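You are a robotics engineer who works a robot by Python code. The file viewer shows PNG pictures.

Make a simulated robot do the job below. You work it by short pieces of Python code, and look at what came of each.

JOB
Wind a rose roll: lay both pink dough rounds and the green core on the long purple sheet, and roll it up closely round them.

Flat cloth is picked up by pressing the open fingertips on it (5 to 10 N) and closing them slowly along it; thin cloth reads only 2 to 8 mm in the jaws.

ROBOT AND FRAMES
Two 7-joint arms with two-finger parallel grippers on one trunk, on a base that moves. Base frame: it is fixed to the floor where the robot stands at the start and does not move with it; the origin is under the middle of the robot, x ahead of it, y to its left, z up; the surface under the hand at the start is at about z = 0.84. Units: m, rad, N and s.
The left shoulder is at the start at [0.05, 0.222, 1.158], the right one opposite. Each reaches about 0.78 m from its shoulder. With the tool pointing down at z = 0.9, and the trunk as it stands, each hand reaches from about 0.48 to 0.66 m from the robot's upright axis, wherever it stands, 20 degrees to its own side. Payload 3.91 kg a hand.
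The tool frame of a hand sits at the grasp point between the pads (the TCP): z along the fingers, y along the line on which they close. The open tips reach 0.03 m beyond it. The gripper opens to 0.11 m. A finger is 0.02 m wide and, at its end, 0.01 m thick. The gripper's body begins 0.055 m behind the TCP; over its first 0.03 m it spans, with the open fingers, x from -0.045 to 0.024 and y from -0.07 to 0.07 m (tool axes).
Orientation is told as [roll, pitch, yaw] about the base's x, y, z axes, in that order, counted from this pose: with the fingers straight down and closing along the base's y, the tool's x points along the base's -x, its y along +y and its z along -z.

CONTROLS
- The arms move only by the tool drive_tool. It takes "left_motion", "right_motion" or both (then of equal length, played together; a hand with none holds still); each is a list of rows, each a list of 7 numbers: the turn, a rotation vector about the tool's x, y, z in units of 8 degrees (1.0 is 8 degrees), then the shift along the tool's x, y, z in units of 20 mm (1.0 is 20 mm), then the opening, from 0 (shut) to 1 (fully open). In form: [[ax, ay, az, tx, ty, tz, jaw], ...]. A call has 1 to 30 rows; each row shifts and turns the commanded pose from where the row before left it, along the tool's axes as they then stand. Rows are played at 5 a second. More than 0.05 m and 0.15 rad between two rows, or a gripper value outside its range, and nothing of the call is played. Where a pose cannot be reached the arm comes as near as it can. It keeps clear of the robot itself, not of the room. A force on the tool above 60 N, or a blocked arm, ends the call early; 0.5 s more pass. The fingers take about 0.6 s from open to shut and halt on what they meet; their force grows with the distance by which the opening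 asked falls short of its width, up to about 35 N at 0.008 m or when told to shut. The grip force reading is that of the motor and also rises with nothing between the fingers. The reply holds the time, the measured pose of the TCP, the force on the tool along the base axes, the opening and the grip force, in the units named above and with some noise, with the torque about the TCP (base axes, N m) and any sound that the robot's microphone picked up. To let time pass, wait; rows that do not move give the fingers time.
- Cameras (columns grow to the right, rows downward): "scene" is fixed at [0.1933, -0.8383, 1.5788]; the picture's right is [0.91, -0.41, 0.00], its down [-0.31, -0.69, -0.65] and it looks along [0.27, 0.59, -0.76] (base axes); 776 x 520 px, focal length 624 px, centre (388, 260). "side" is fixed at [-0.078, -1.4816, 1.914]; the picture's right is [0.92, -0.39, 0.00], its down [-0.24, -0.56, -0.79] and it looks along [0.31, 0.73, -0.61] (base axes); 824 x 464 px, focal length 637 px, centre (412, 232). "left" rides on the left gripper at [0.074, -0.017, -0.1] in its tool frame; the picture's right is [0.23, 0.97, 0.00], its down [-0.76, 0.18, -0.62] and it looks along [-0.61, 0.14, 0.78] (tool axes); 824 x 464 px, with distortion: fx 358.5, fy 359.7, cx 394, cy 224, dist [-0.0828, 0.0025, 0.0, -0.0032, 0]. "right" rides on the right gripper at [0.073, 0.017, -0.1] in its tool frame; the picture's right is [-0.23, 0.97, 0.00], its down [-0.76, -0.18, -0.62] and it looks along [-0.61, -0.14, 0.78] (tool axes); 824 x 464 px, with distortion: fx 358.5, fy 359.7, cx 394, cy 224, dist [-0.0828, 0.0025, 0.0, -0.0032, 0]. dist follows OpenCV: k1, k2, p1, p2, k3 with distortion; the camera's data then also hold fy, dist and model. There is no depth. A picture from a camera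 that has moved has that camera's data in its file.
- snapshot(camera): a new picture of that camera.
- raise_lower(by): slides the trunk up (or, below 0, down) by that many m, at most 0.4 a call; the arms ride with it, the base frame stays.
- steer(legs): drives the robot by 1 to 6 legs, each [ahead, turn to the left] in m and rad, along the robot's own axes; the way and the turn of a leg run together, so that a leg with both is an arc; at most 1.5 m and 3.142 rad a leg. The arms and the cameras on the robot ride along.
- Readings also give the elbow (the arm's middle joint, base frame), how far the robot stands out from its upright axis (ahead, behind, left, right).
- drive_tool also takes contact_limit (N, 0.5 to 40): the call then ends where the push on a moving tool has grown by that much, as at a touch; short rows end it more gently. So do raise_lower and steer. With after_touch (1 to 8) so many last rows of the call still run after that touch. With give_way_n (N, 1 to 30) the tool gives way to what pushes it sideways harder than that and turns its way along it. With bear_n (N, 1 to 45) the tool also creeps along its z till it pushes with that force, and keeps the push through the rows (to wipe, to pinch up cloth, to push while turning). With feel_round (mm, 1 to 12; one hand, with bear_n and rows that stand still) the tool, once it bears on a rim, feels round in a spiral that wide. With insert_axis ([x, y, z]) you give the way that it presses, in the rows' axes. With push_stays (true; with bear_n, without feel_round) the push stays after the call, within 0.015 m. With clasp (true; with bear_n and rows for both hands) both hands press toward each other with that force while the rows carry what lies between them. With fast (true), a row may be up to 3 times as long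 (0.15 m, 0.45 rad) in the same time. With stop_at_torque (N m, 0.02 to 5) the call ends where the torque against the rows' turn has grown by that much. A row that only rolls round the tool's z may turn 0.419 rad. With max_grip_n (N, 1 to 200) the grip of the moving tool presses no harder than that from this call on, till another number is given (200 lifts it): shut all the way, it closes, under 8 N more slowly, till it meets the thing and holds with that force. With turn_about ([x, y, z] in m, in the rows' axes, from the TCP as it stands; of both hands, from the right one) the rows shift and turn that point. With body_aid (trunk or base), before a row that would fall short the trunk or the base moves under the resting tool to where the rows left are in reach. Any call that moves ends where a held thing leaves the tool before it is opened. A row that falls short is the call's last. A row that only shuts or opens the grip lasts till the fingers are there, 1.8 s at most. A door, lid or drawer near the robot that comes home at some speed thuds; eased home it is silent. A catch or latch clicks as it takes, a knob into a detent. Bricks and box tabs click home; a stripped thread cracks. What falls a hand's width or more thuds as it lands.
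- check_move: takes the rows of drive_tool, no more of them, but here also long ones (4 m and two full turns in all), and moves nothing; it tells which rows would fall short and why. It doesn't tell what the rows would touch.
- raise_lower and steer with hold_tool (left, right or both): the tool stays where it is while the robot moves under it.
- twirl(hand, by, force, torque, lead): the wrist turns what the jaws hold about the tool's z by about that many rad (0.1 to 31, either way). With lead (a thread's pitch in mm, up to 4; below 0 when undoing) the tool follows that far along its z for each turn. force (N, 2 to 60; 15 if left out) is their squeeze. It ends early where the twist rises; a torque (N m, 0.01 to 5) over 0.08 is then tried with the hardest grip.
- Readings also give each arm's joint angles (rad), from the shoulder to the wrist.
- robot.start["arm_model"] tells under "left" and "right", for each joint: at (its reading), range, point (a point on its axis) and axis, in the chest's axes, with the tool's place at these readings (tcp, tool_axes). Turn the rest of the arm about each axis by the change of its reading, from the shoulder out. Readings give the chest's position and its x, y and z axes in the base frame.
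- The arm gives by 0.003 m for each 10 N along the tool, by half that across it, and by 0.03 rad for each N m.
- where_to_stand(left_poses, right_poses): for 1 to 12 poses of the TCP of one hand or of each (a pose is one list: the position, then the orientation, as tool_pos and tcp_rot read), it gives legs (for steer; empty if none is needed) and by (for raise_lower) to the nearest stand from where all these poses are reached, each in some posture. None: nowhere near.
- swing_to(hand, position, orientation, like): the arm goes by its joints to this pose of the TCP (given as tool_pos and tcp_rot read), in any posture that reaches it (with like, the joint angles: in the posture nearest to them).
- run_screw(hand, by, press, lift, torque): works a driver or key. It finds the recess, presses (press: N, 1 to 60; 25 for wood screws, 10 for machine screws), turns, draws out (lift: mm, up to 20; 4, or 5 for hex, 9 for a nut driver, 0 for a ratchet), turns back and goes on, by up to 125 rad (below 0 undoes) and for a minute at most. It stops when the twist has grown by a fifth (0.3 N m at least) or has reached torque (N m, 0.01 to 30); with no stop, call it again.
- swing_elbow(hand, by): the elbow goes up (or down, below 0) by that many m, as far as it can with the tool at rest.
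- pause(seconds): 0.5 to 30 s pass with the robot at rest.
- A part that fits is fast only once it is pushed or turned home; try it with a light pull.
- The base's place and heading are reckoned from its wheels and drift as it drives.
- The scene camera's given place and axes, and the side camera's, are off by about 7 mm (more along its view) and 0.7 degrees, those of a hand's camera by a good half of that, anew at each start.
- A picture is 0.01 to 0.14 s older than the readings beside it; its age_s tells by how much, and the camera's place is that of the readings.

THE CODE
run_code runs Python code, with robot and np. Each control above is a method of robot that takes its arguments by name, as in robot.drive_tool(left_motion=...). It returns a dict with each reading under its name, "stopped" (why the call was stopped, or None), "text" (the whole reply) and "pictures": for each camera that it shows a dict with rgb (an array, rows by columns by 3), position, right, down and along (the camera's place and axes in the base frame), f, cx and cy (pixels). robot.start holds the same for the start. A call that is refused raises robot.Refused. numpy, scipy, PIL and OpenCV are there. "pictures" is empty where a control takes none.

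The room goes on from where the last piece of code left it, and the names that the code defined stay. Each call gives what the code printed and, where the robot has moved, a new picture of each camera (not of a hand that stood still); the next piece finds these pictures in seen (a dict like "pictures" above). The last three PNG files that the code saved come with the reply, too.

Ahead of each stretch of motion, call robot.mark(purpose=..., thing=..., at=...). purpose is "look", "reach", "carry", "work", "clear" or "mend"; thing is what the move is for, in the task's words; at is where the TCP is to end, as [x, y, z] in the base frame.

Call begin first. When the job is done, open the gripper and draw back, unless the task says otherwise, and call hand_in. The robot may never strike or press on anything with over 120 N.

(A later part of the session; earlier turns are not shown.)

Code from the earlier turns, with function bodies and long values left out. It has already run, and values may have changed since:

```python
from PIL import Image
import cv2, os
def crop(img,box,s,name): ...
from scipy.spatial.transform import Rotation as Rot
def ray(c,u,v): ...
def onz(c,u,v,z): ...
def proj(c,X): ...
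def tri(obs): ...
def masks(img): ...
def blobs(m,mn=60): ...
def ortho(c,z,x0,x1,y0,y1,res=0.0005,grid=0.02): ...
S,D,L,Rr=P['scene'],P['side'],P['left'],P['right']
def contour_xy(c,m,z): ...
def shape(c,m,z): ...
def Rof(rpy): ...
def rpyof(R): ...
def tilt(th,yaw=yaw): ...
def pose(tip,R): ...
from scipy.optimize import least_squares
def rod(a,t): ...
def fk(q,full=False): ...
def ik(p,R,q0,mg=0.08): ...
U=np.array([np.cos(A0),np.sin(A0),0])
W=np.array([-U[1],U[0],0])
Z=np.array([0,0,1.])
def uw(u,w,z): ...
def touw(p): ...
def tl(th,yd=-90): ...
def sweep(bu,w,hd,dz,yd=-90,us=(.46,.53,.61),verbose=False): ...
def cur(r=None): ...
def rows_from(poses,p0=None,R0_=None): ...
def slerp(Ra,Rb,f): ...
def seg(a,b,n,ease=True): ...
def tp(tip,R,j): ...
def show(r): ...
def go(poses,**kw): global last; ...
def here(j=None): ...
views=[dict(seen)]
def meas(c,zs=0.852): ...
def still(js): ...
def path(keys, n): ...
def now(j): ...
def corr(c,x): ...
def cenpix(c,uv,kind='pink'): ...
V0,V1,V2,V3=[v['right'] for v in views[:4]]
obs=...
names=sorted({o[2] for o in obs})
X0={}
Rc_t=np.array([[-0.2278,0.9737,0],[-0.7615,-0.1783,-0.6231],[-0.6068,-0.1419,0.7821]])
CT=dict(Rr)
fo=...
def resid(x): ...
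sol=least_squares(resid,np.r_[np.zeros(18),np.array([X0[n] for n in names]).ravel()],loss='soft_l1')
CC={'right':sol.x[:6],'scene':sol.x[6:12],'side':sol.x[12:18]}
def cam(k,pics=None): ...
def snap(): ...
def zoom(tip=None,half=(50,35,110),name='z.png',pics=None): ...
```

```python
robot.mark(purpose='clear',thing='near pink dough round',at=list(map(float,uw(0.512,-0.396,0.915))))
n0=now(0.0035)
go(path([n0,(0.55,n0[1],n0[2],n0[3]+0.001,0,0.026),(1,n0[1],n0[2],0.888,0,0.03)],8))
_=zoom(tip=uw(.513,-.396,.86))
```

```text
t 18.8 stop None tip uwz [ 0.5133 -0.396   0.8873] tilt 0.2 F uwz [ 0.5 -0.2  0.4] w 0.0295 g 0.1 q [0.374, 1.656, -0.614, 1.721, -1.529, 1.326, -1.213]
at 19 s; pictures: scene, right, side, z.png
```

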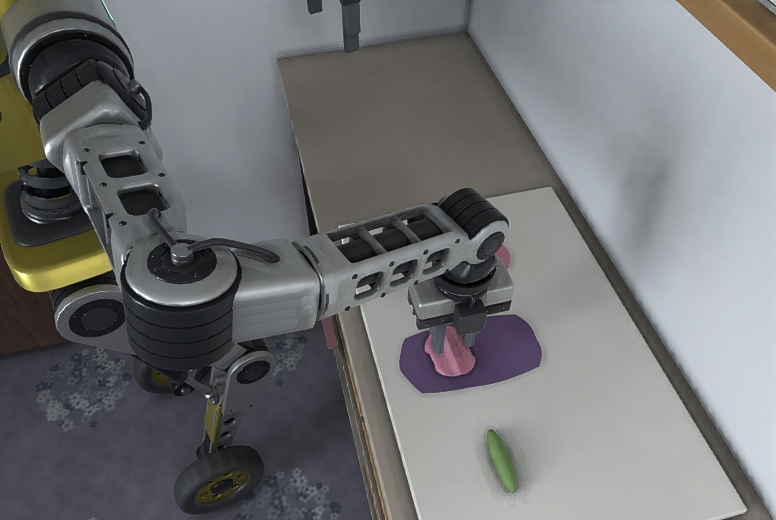

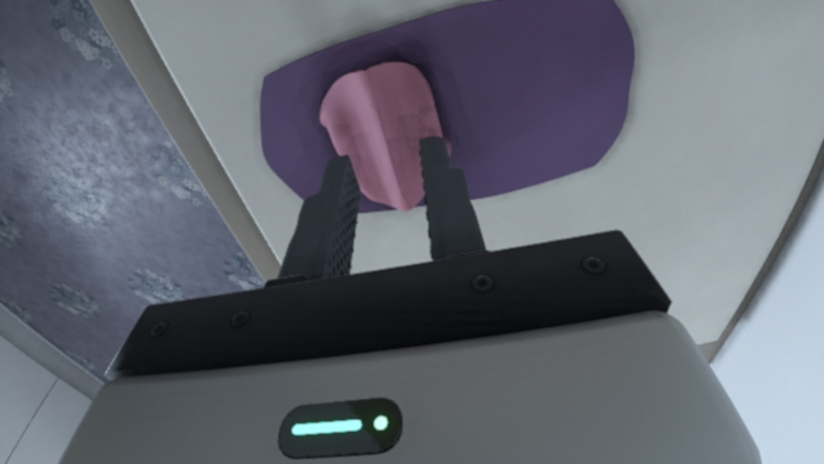

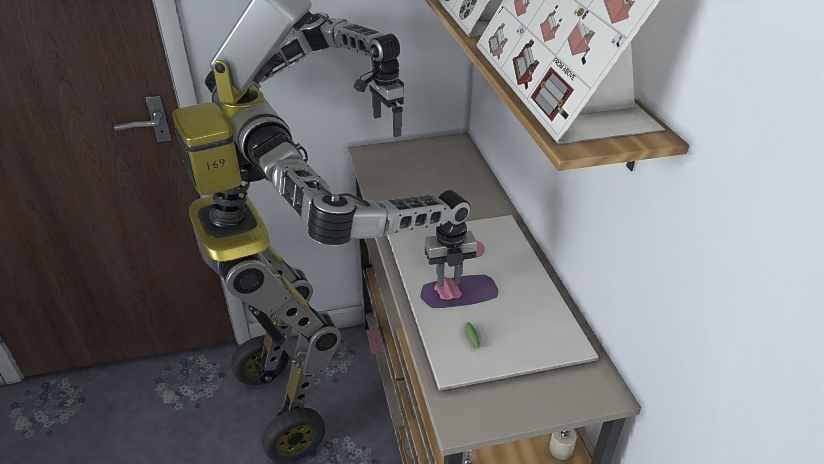

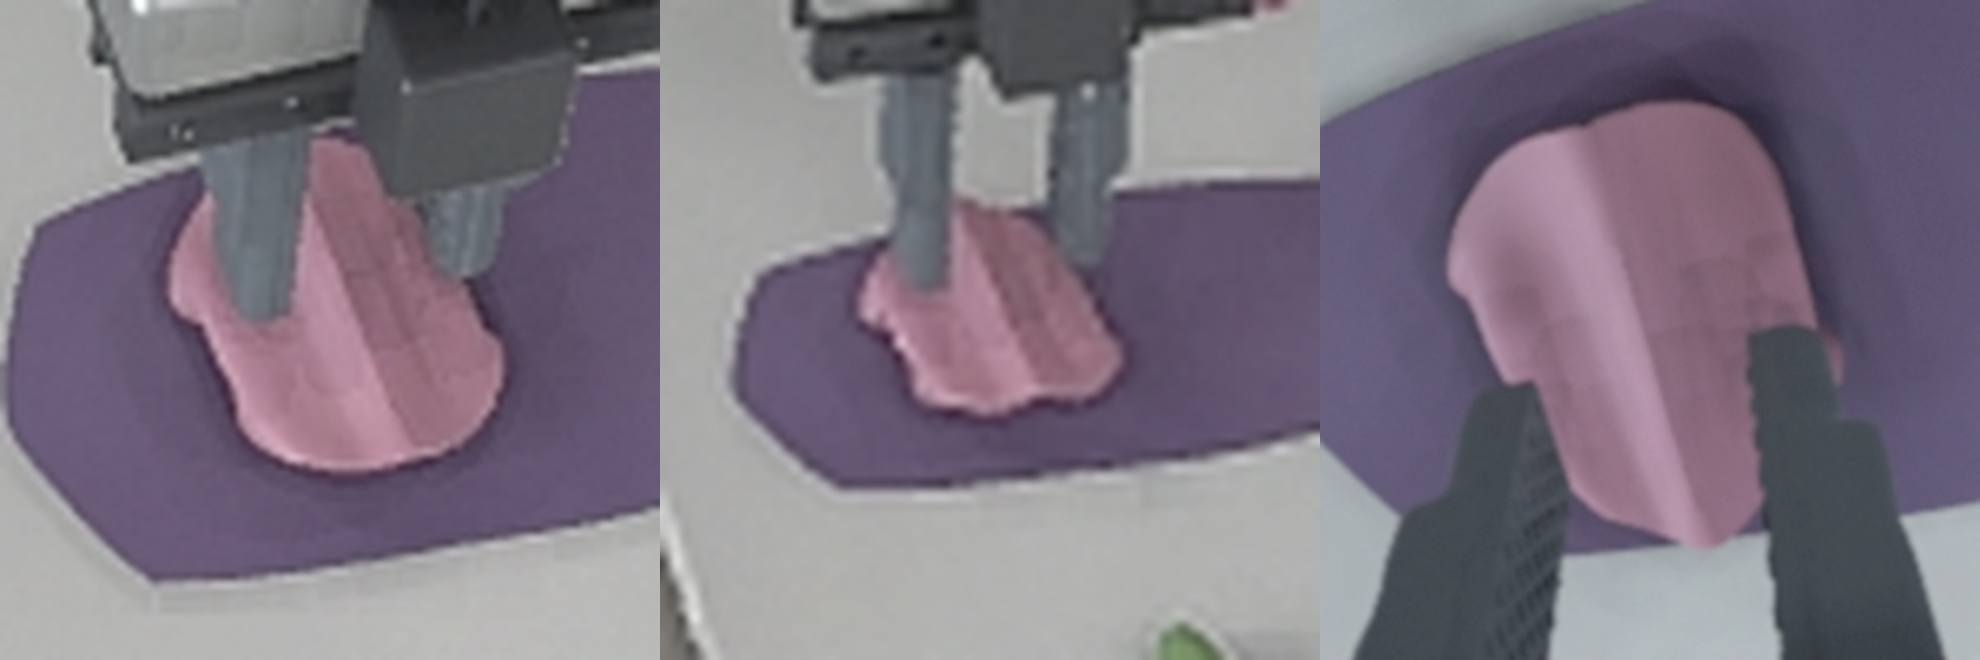

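```python
views.append(dict(seen))
def avg(k,n=4):
    cs=[robot.snapshot(camera=k)['pictures'][k] for _ in range(n)]
    c=dict(cs[-1]);c['rgb']=np.mean([x['rgb'] for x in cs],0).round().astype(np.uint8)
    for a in ('position','right','down','along'): c[a]=np.mean([x[a] for x in cs],0)
    return c
def snap(n=3): return {k:avg(k,n) for k in ('scene','side','right')}
def gridcrop(c,box,s,step=10,g=0.75):
    im=Image.fromarray(c['rgb']).crop(box);im=im.resize((int(im.width*s),int(im.height*s)),Image.BICUBIC)
    a=(255*(np.array(im)/255.)**g).astype(np.uint8)
    for u in range(-(-box[0]//step)*step,box[2],step):
        x=int((u-box[0]+.5)*s);cv2.line(a,(x,0),(x,8),(255,255,0),1);cv2.putText(a,str(u),(x-12,20),0,0.4,(255,255,0),1)
    for v in range(-(-box[1]//step)*step,box[3],step):
        y=int((v-box[1]+.5)*s);cv2.line(a,(0,y),(8,y),(255,255,0),1);cv2.putText(a,str(v),(10,y+4),0,0.4,(255,255,0),1)
    return a
pc=snap()
Image.fromarray(np.hstack([gridcrop(pc['scene'],(410,315,490,395),10),gridcrop(pc['right'],(290,40,490,240),4,20)])).save('c1.png')
def ouw(c,z,u0=.42,u1=.66,w0=-.47,w1=-.32,res=0.0003):
    us=np.arange(u0,u1,res);ws=np.arange(w1,w0,-res);Ug,Wg=np.meshgrid(us,ws)
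    X=Ug[...,None]*U+Wg[...,None]*W+z*Z;uv=proj(c,X).astype(np.float32)
    im=cv2.remap(c['rgb'],uv[...,0],uv[...,1],cv2.INTER_CUBIC);im=(255*(im/255.)**0.75).astype(np.uint8);ov=im.copy()
    for u in np.arange(np.ceil(u0/.02)*.02,u1,.02):
        x=int(round((u-u0)/res));cv2.line(ov,(x,0),(x,im.shape[0]),(255,255,0),1)
        for I in (im,ov):cv2.putText(I,f'{u:.2f}',(x-15,12),0,0.4,(255,0,0),1)
    for w in np.arange(np.ceil(w0/.02)*.02,w1,.02):
        y=int(round((w1-w)/res));cv2.line(ov,(0,y),(im.shape[1],y),(255,255,0),1)
        for I in (im,ov):cv2.putText(I,f'{w:.2f}',(2,y-2),0,0.4,(255,0,0),1)
    return cv2.addWeighted(im,.7,ov,.3,0)
Image.fromarray(np.vstack([np.hstack([ouw(cam(k,pc),z) for k in ('scene','right')]) for z in (0.857,0.867)])).save('o.png')
```

```text
at 19 s; pictures: c1.png, o.png
```

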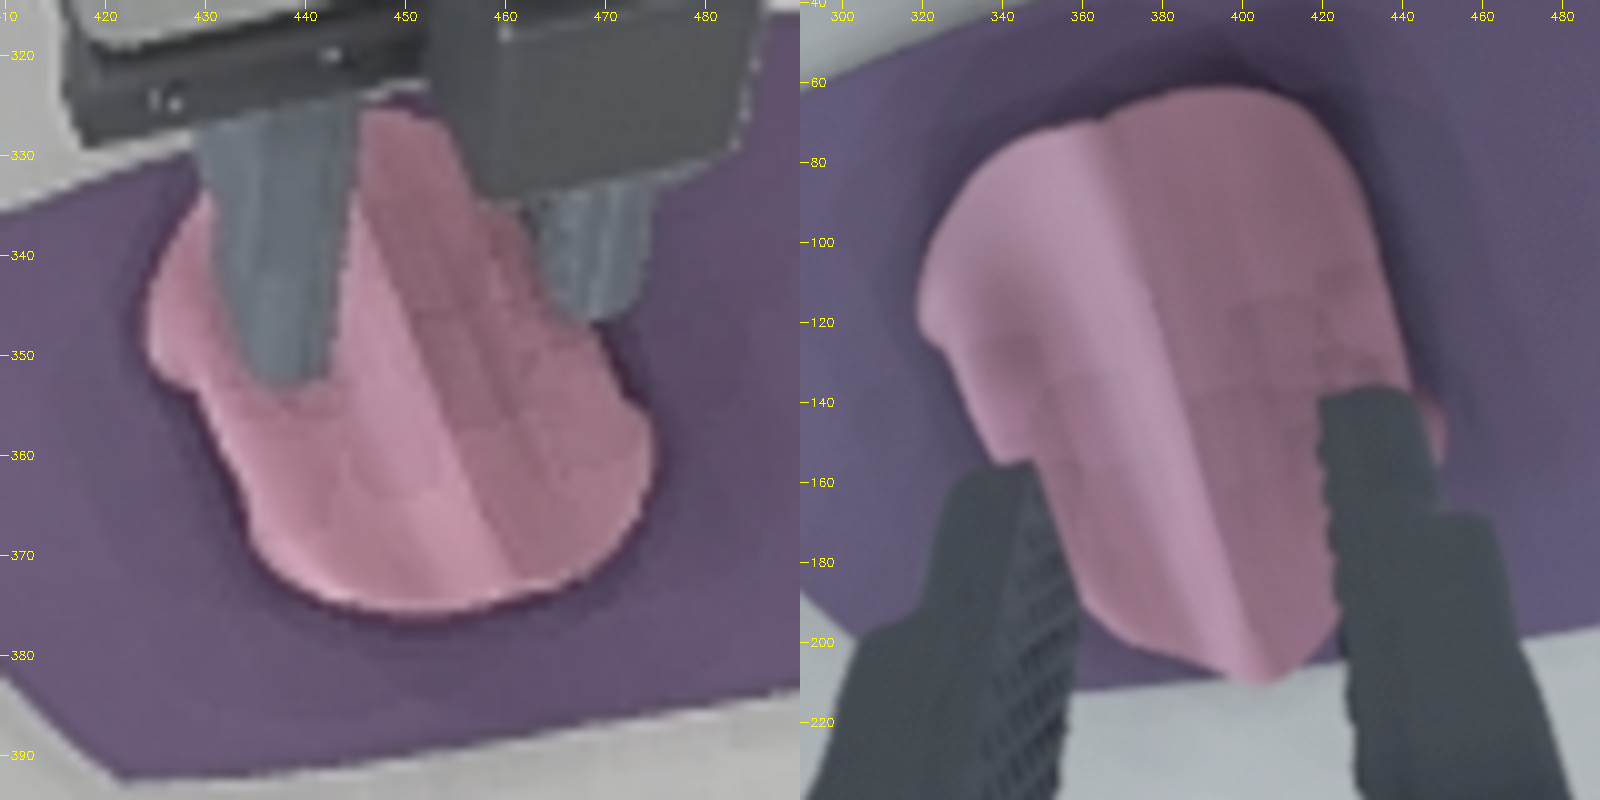

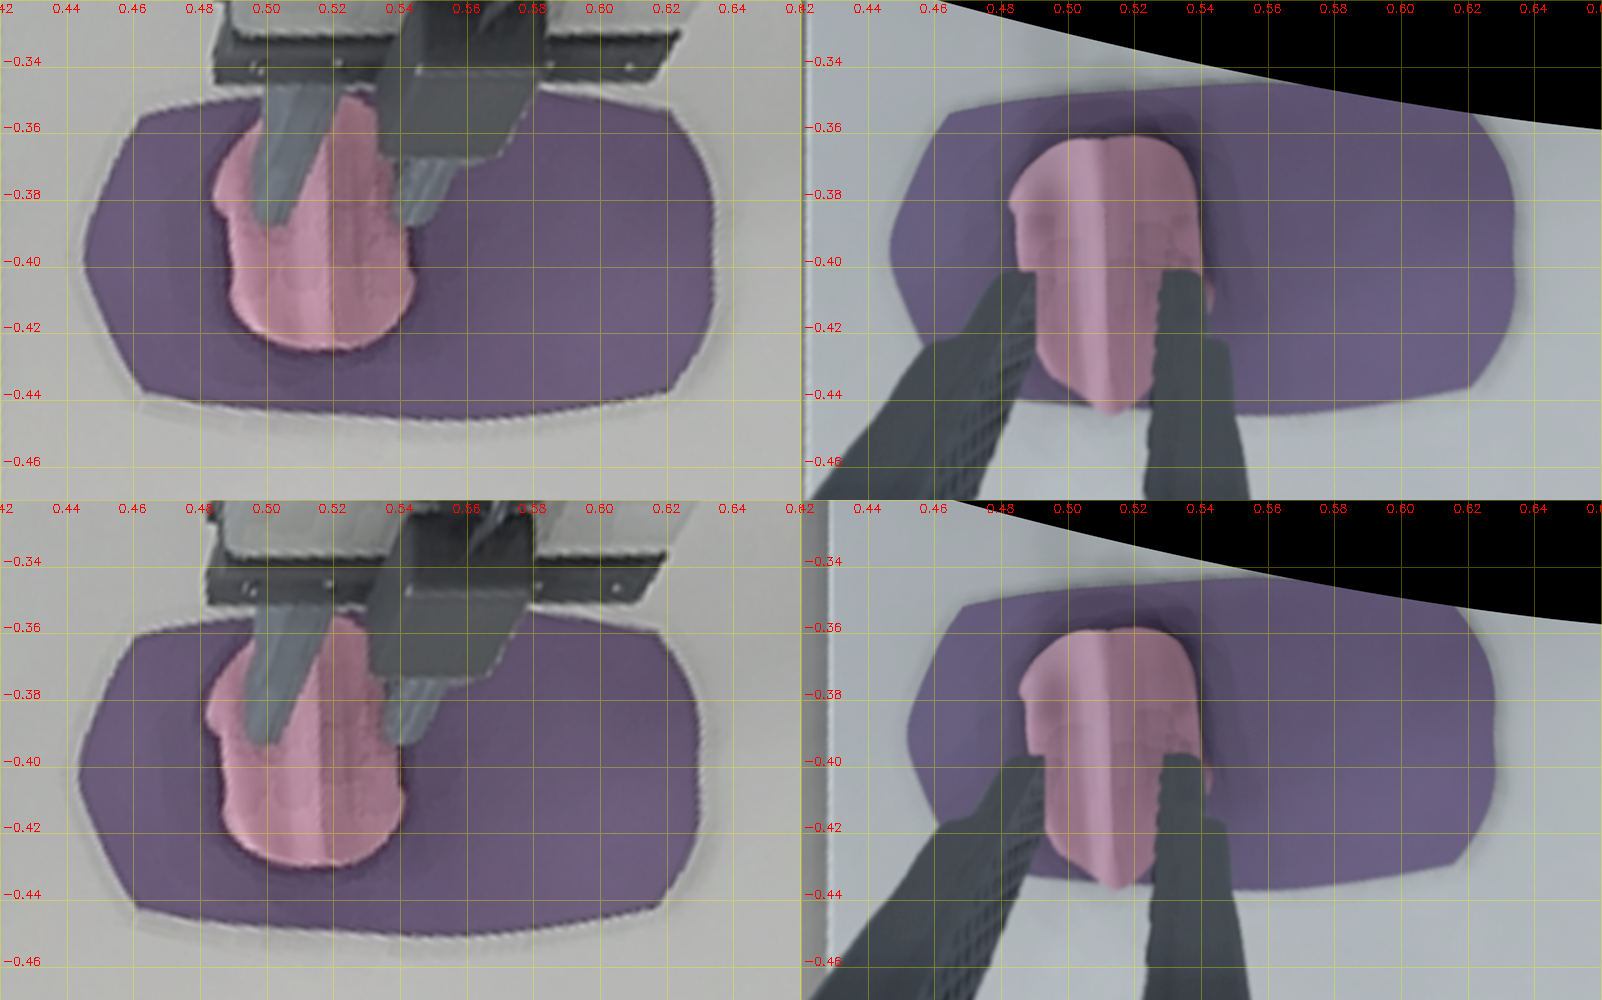

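```python
robot.mark(purpose='mend',thing='near pink dough round',at=list(map(float,uw(0.513,-0.395,0.888))))
go(path([now(0.03),(0.7,0.513,-0.395,0.878,0,0.003),(1,0.513,-0.395,0.872,0,0.003)],4))
go(path([now(0.003),(1,0.513,-0.395,0.855,0,0.003)],7),contact_limit=2.5)
_=zoom(tip=uw(.513,-.396,.86))
```

```text
t 20.1 stop None tip uwz [ 0.5131 -0.395   0.8707] tilt -0.0 F uwz [0.1 0.4 0.7] w 0.0031 g 3.9 q [0.356, 1.639, -0.634, 1.712, -1.545, 1.286, -1.204]
t 22.0 stop stopped in row 7 (right hand): the force on the tool changed by as much as was asked; the commanded pose now lies on the row's line, as far along as the tool got tip uwz [ 0.5125 -0.3947  0.8628] tilt -0.0 F uwz [-0.3  0.7  1.6] w 0.0031 g 4.2 q [0.344, 1.628, -0.646, 1.705, -1.555, 1.267, -1.204]
at 22 s; pictures: scene, right, side, z.png
```

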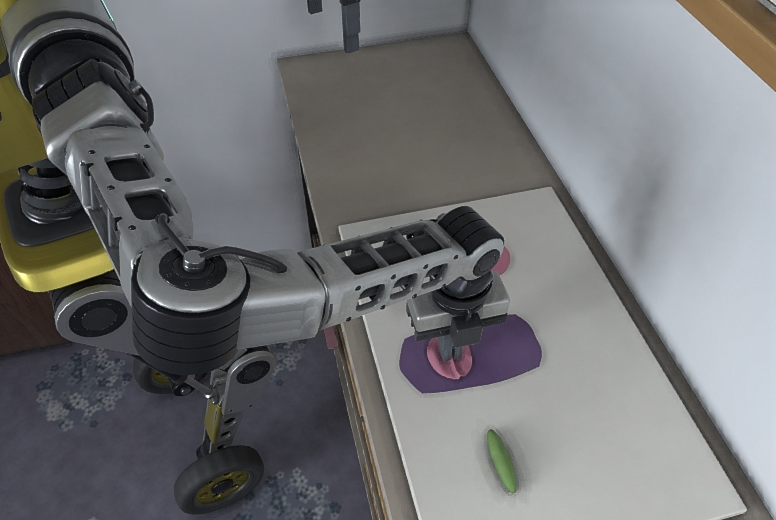

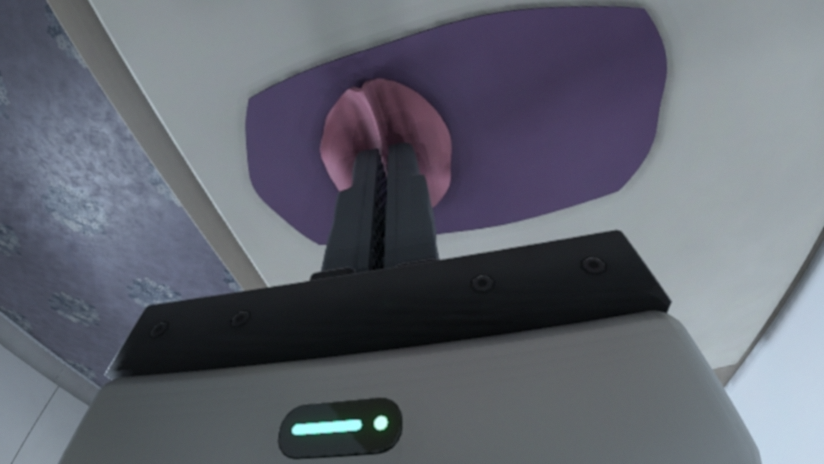

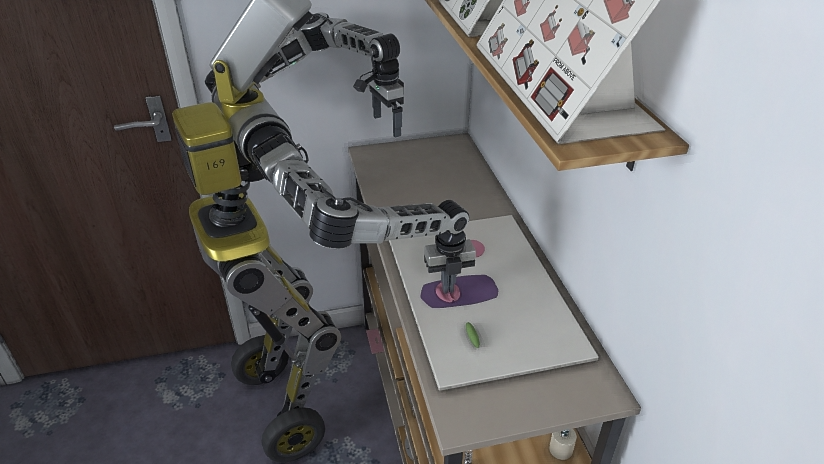

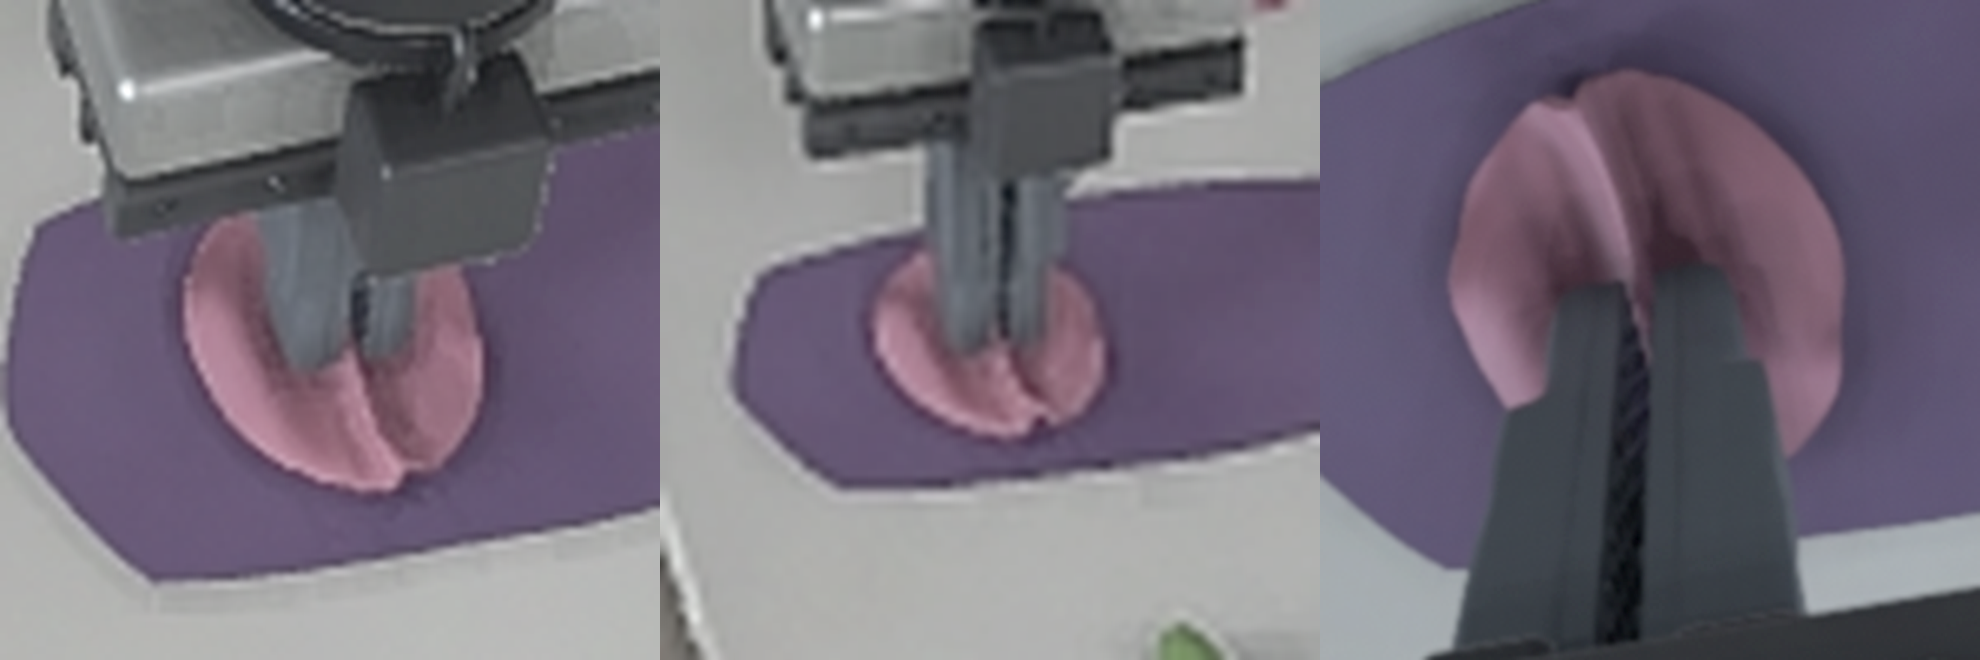

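```python
n0=now(0.003)
go(path([n0,(1,n0[1],n0[2],n0[3]-0.001,0,0.022)],5))
robot.mark(purpose='reach',thing='far pink dough round',at=list(map(float,uw(0.6157,-0.2454,0.886))))
n0=now(0.022)
go(path([n0,(0.22,n0[1]+0.001,n0[2]+0.002,0.890,0,0.024),(0.55,0.56,-0.325,0.905,0,0.03),(0.85,0.611,-0.252,0.885,0,0.032),(1,0.6157,-0.2454,0.866,0,0.032)],15))
pc=zoom(tip=uw(.513,-.396,.86))
meas(cam('right',pc),0.855);meas(cam('scene',pc),0.858)
```

```text
t 23.0 stop None tip uwz [ 0.5119 -0.3948  0.8604] tilt 0.2 F uwz [ 0.1  0.3 -0.3] w 0.0217 g 0.0 q [0.344, 1.627, -0.648, 1.705, -1.557, 1.264, -1.211]
t 26.4 stop None tip uwz [ 0.6149 -0.2452  0.8652] tilt -0.1 F uwz [-0.1  0.4 -0.4] w 0.0319 g 0.1 q [0.82, 0.927, -0.663, 1.447, -2.032, 1.759, -1.035]
pink [ 0.6167 -0.2411  0.855 ] {'c': array([ 0.5673, -0.3416]), 'ang': np.float64(69.4), 'l': array([-0.0406,  0.0332]), 'w': array([-0.0376,  0.0362])}
green [ 0.5208 -0.5169  0.863 ] {'c': array([ 0.4263, -0.5973]), 'ang': np.float64(8.7), 'l': array([-0.0795,  0.044 ]), 'w': array([-0.0369,  0.0464])}
pink [ 0.6148 -0.2522  0.858 ] {'c': array([ 0.5635, -0.3522]), 'ang': np.float64(7.7), 'l': array([-0.0348,  0.0382]), 'w': array([-0.0324,  0.0402])}
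pink [ 0.513 -0.393  0.858] {'c': array([ 0.4395, -0.4738]), 'ang': np.float64(80.8), 'l': array([-0.038 ,  0.0394]), 'w': array([-0.0347,  0.0351])}
purple [ 0.5413 -0.3963  0.858 ] {'c': array([ 0.4668, -0.4818]), 'ang': np.float64(-9.4), 'l': array([-0.0954,  0.0913]), 'w': array([-0.0493,  0.0492])}
green [ 0.5268 -0.5462  0.866 ] {'c': array([ 0.4272, -0.6271]), 'ang': np.float64(80.3), 'l': array([-0.0373,  0.0374]), 'w': array([-0.0096,  0.0093])}
at 26 s; pictures: scene, right, side, z.png
```

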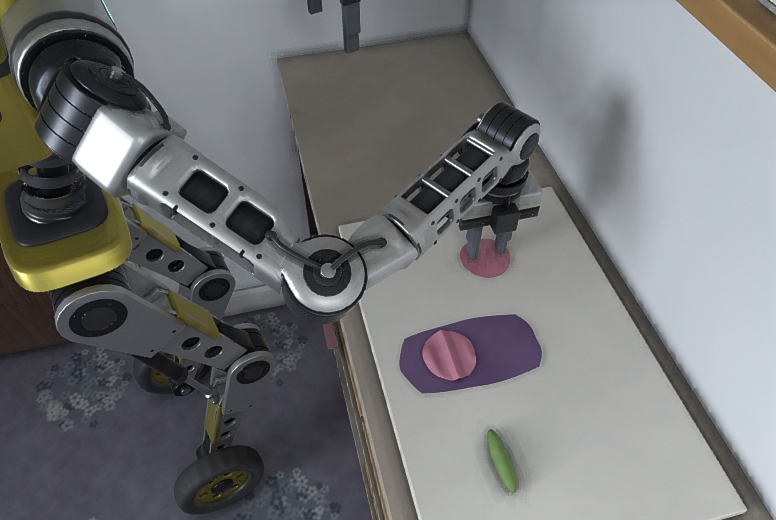

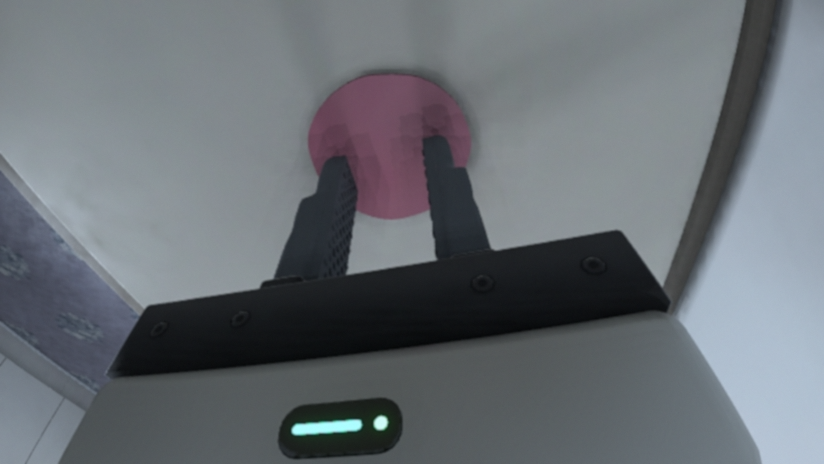

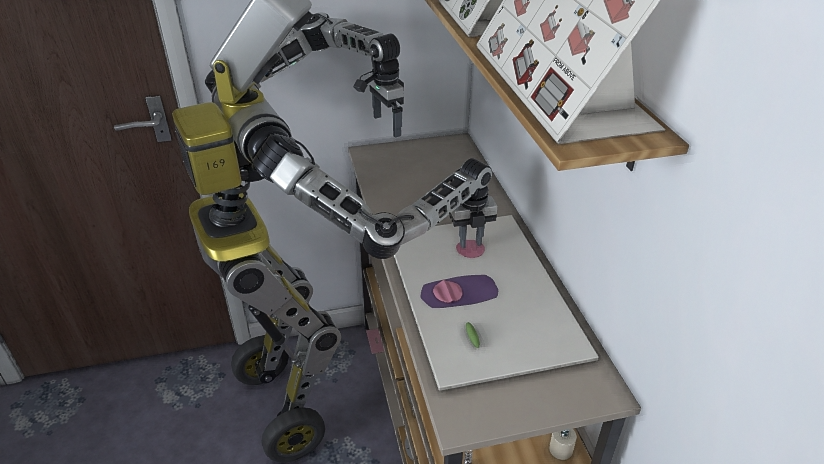

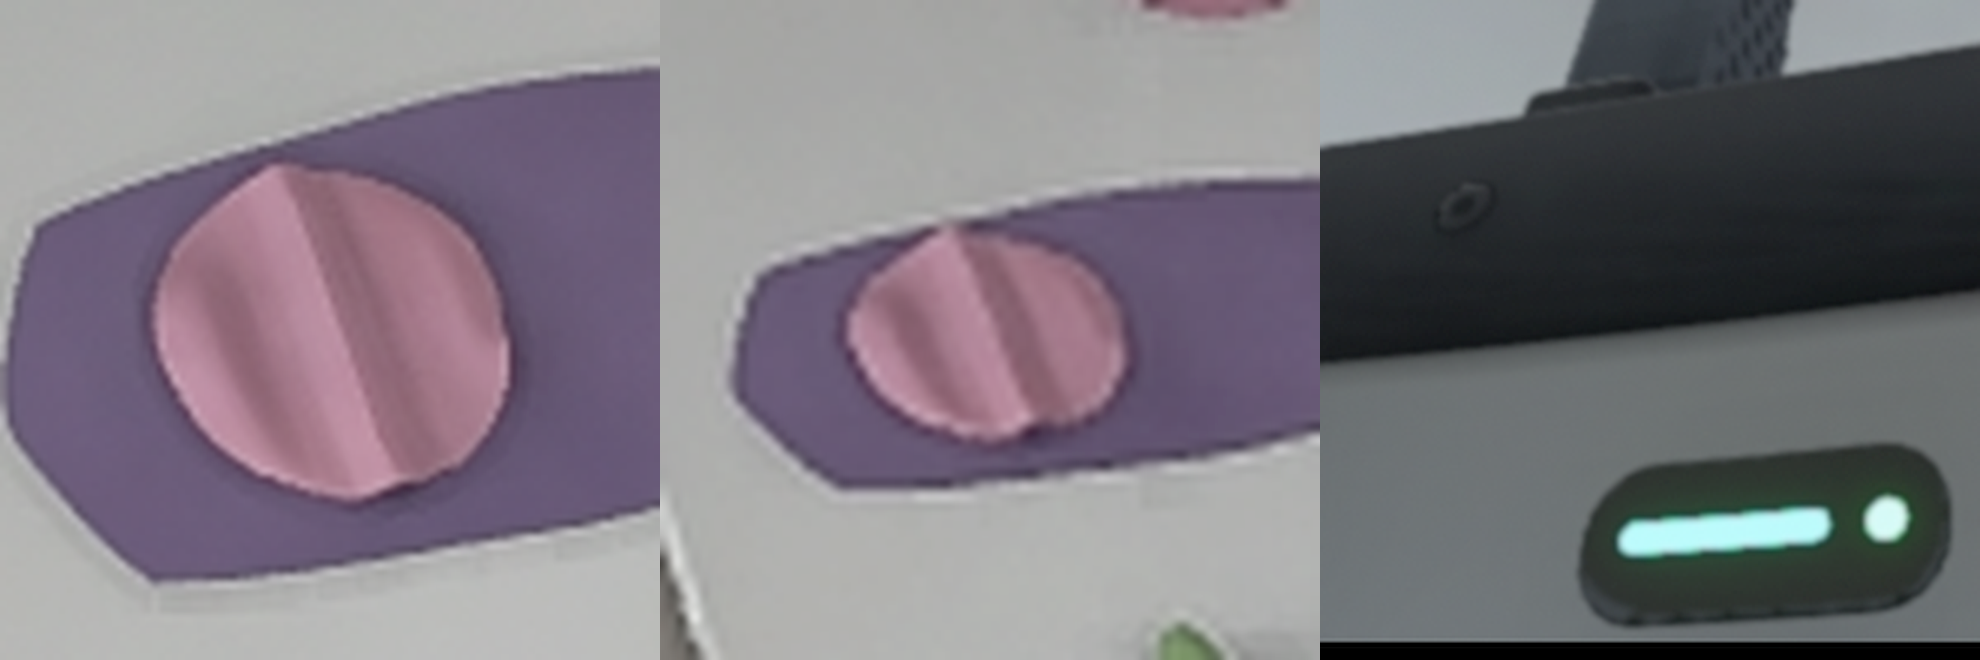

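```python
go(path([now(0.032),(1,0.6157,-0.2454,0.857,0,0.032)],3))
robot.mark(purpose='work',thing='far pink dough round',at=list(map(float,uw(0.6157,-0.2454,0.885))))
last=robot.drive_tool(right_motion=still([0.032]*3+list(np.linspace(0.032,0,9)[1:])+[0]),bear_n=6,max_grip_n=12);show(last)
robot.mark(purpose='carry',thing='far pink dough round',at=list(map(float,uw(0.558,-0.395,0.893))))
go(path([now(0),(1,0.612,-0.252,0.902,0,0)],5))
pA=zoom(half=(45,30,110))
```

```text
t 27.4 stop None tip uwz [ 0.6167 -0.246   0.8583] tilt -0.1 F uwz [-0.3 -0.7  0.7] w 0.0319 g 0.0 q [0.81, 0.922, -0.668, 1.436, -2.039, 1.74, -1.042]
t 30.5 stop None tip uwz [ 0.6172 -0.2457  0.8558] tilt -0.5 F uwz [-0.5  0.8  6. ] w 0.0035 g 10.9 q [0.803, 0.925, -0.668, 1.436, -2.039, 1.724, -1.042]
t 32.0 stop None tip uwz [ 0.6125 -0.2515  0.8997] tilt 0.3 F uwz [ 0.5 -0.8  0.6] w 0.0035 g 10.3 q [0.873, 0.958, -0.653, 1.482, -1.991, 1.836, -1.025]
at 32 s; pictures: scene, right, side, z.png
```

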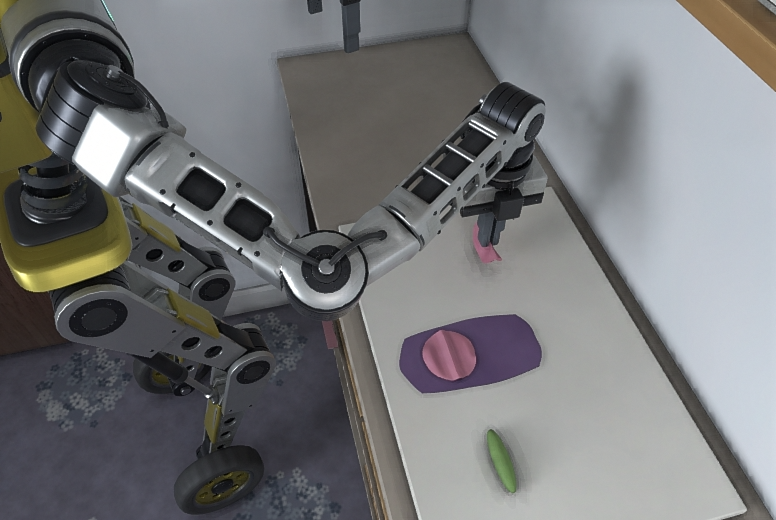

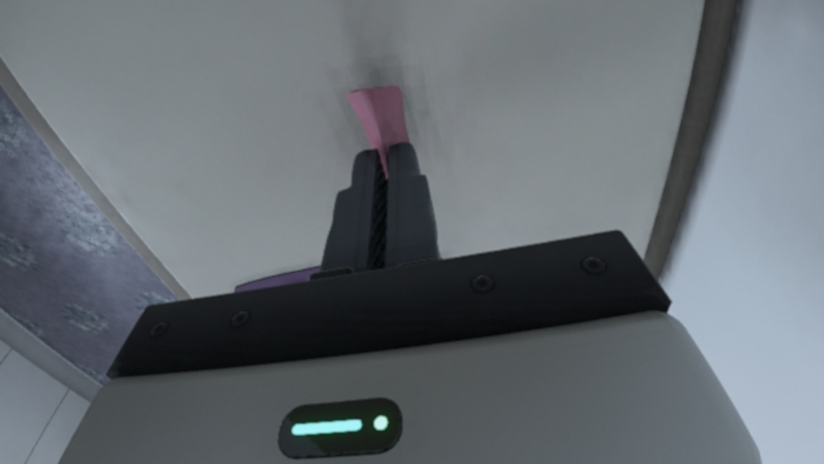

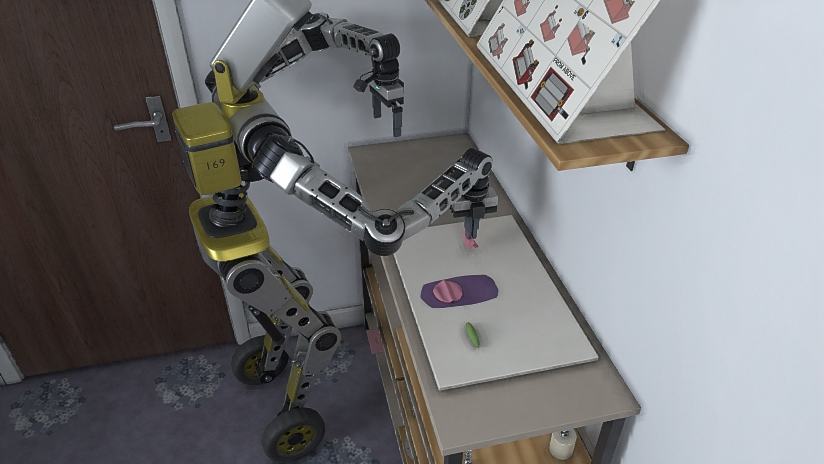

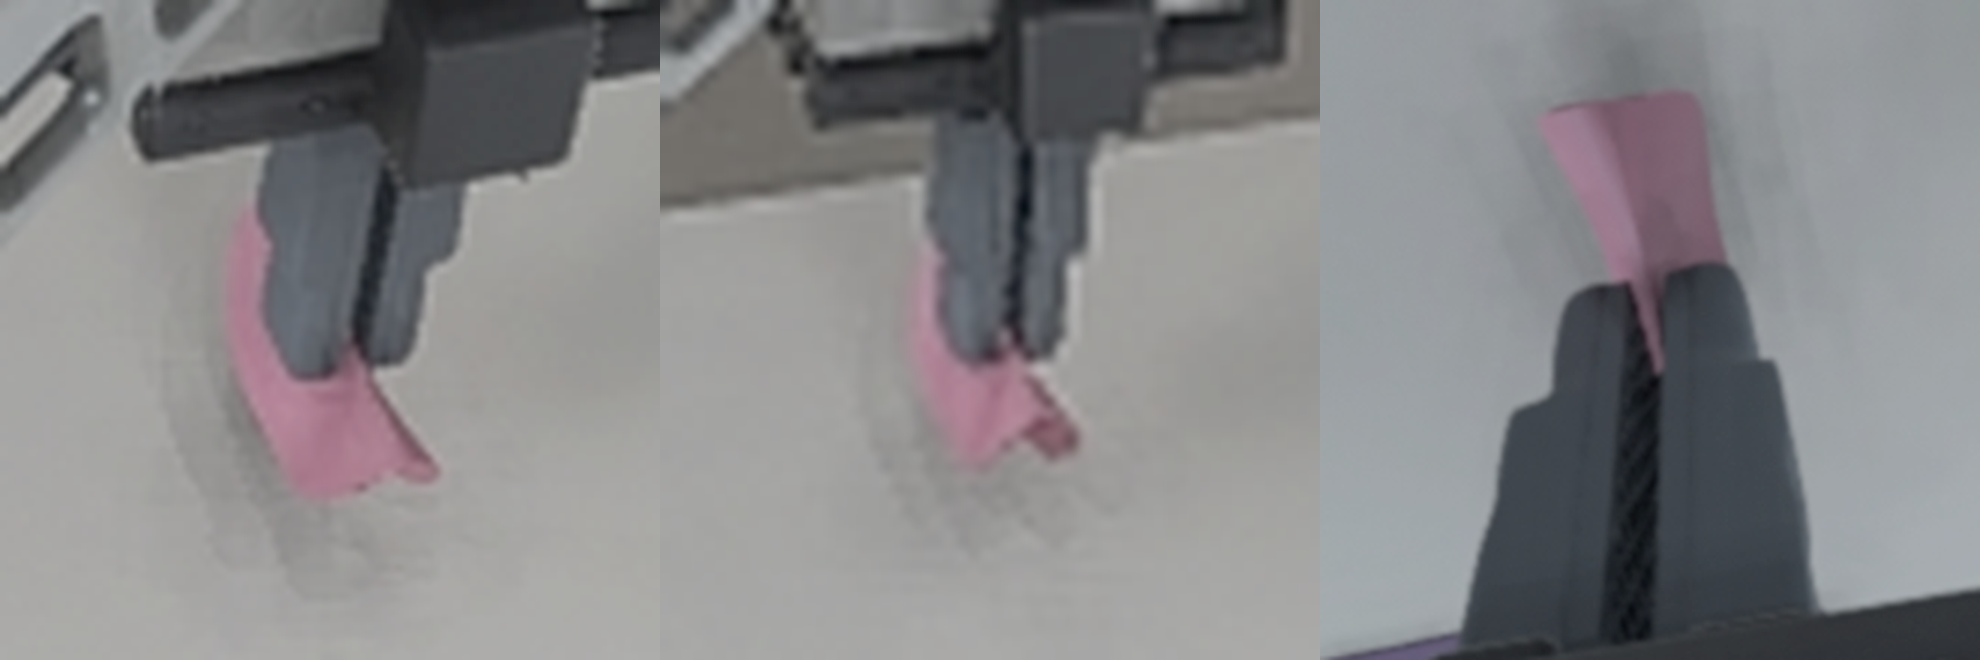

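```python
ps=path([now(0),(0.5,0.565,-0.33,0.912,-20,0),(0.85,0.528,-0.388,0.904,-36,0),(1,0.523,-0.395,0.896,-38,0)],12)
print(robot.check_move(right_motion=rows_from(ps))['text'])
go(ps)
pB=zoom(half=(45,30,110))
a=pA['right']['rgb'][50:210,310:470];b=pB['right']['rgb'][50:210,310:470]
Image.fromarray(np.hstack([a,b])).resize((1600,800),Image.BICUBIC).save('c1.png')
```

```text
every row is in reach
t 34.9 stop None tip uwz [ 0.5224 -0.3946  0.8952] tilt -37.8 F uwz [-0.7 -0.3 -0.2] w 0.0035 g 9.7 q [0.557, 2.009, -1.216, 2.131, -2.375, 0.377, -0.414]
at 35 s; pictures: scene, right, side, z.png, c1.png
```

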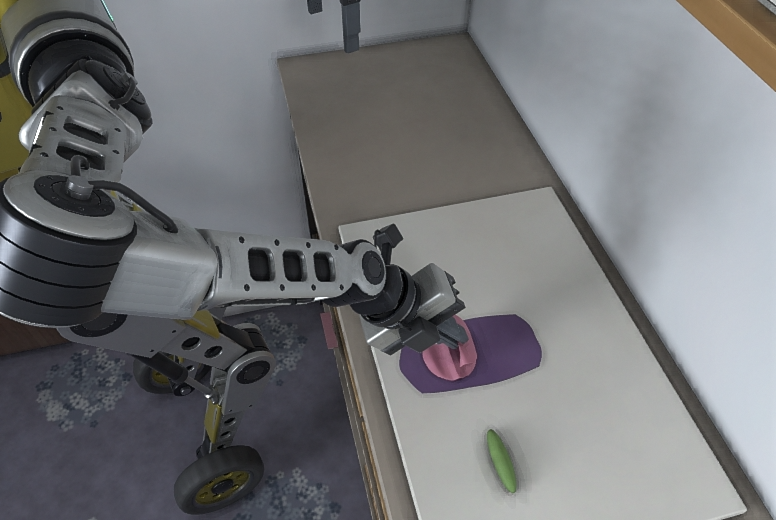

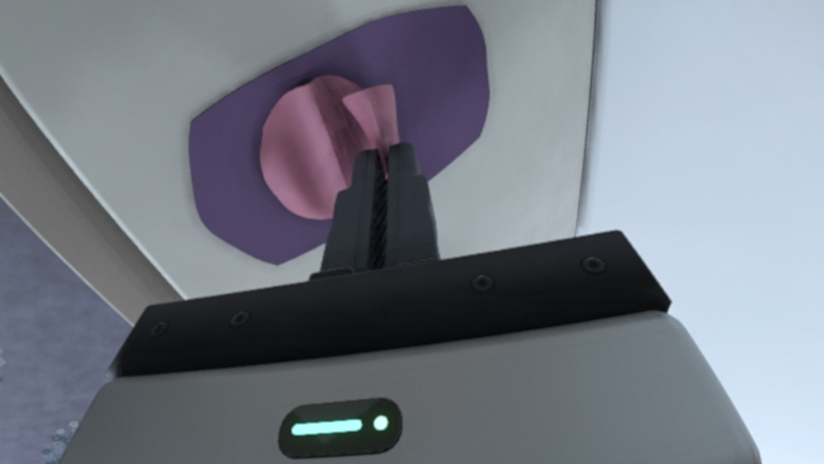

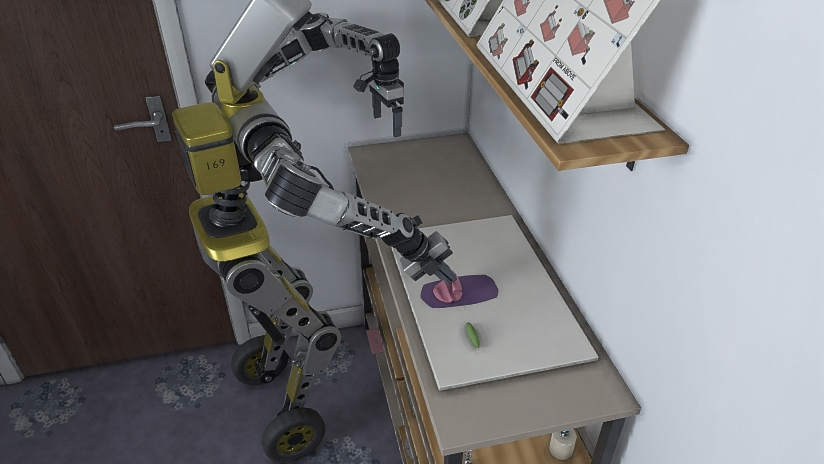

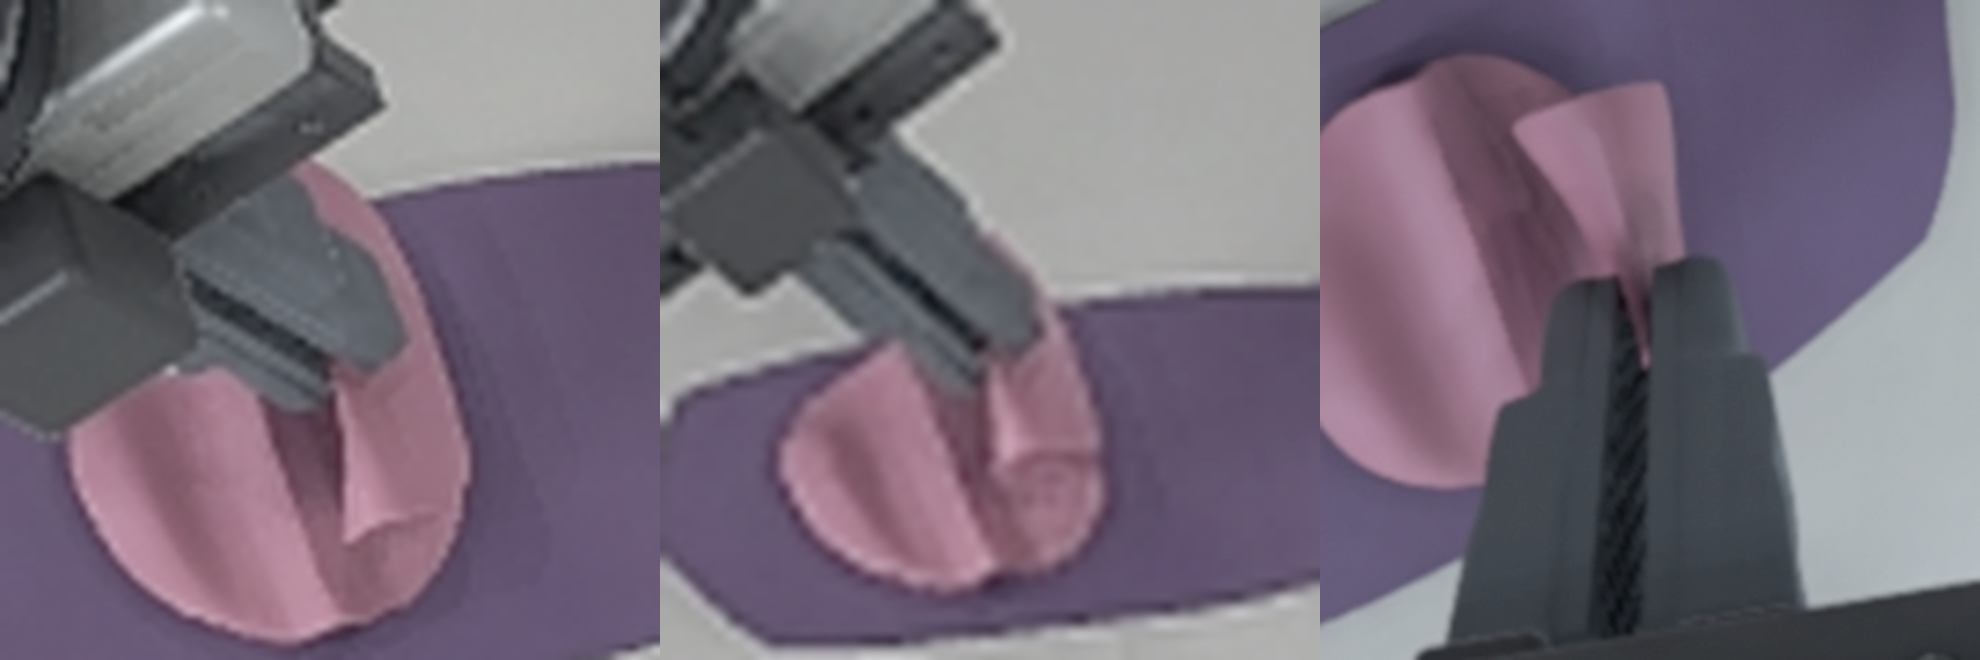

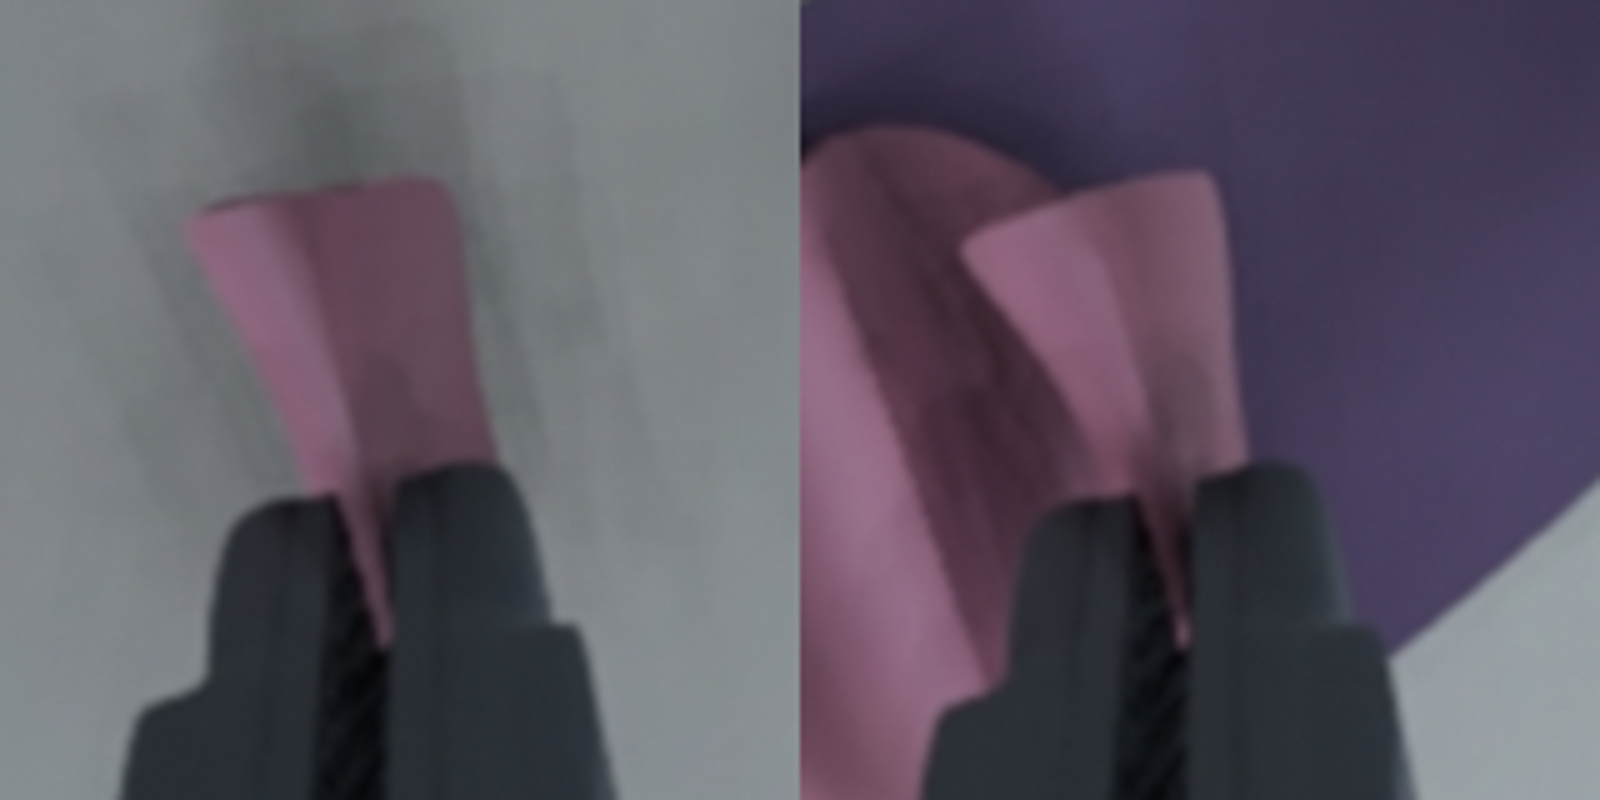

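```python
go(path([now(0),(0.25,0.528,-0.395,0.886,-38,0),(0.5,0.542,-0.395,0.879,-36,0),(0.72,0.554,-0.395,0.872,-24,0),(1,0.558,-0.395,0.864,0,0)],14))
_=zoom()
```

```text
t 38.4 stop None tip uwz [ 0.5576 -0.3954  0.8658] tilt -0.1 F uwz [ 0.2 -0.3 -0.6] w 0.0035 g 9.9 q [0.428, 1.365, -0.478, 1.503, -1.751, 1.517, -1.283]
at 38 s; pictures: scene, right, side, z.png
```

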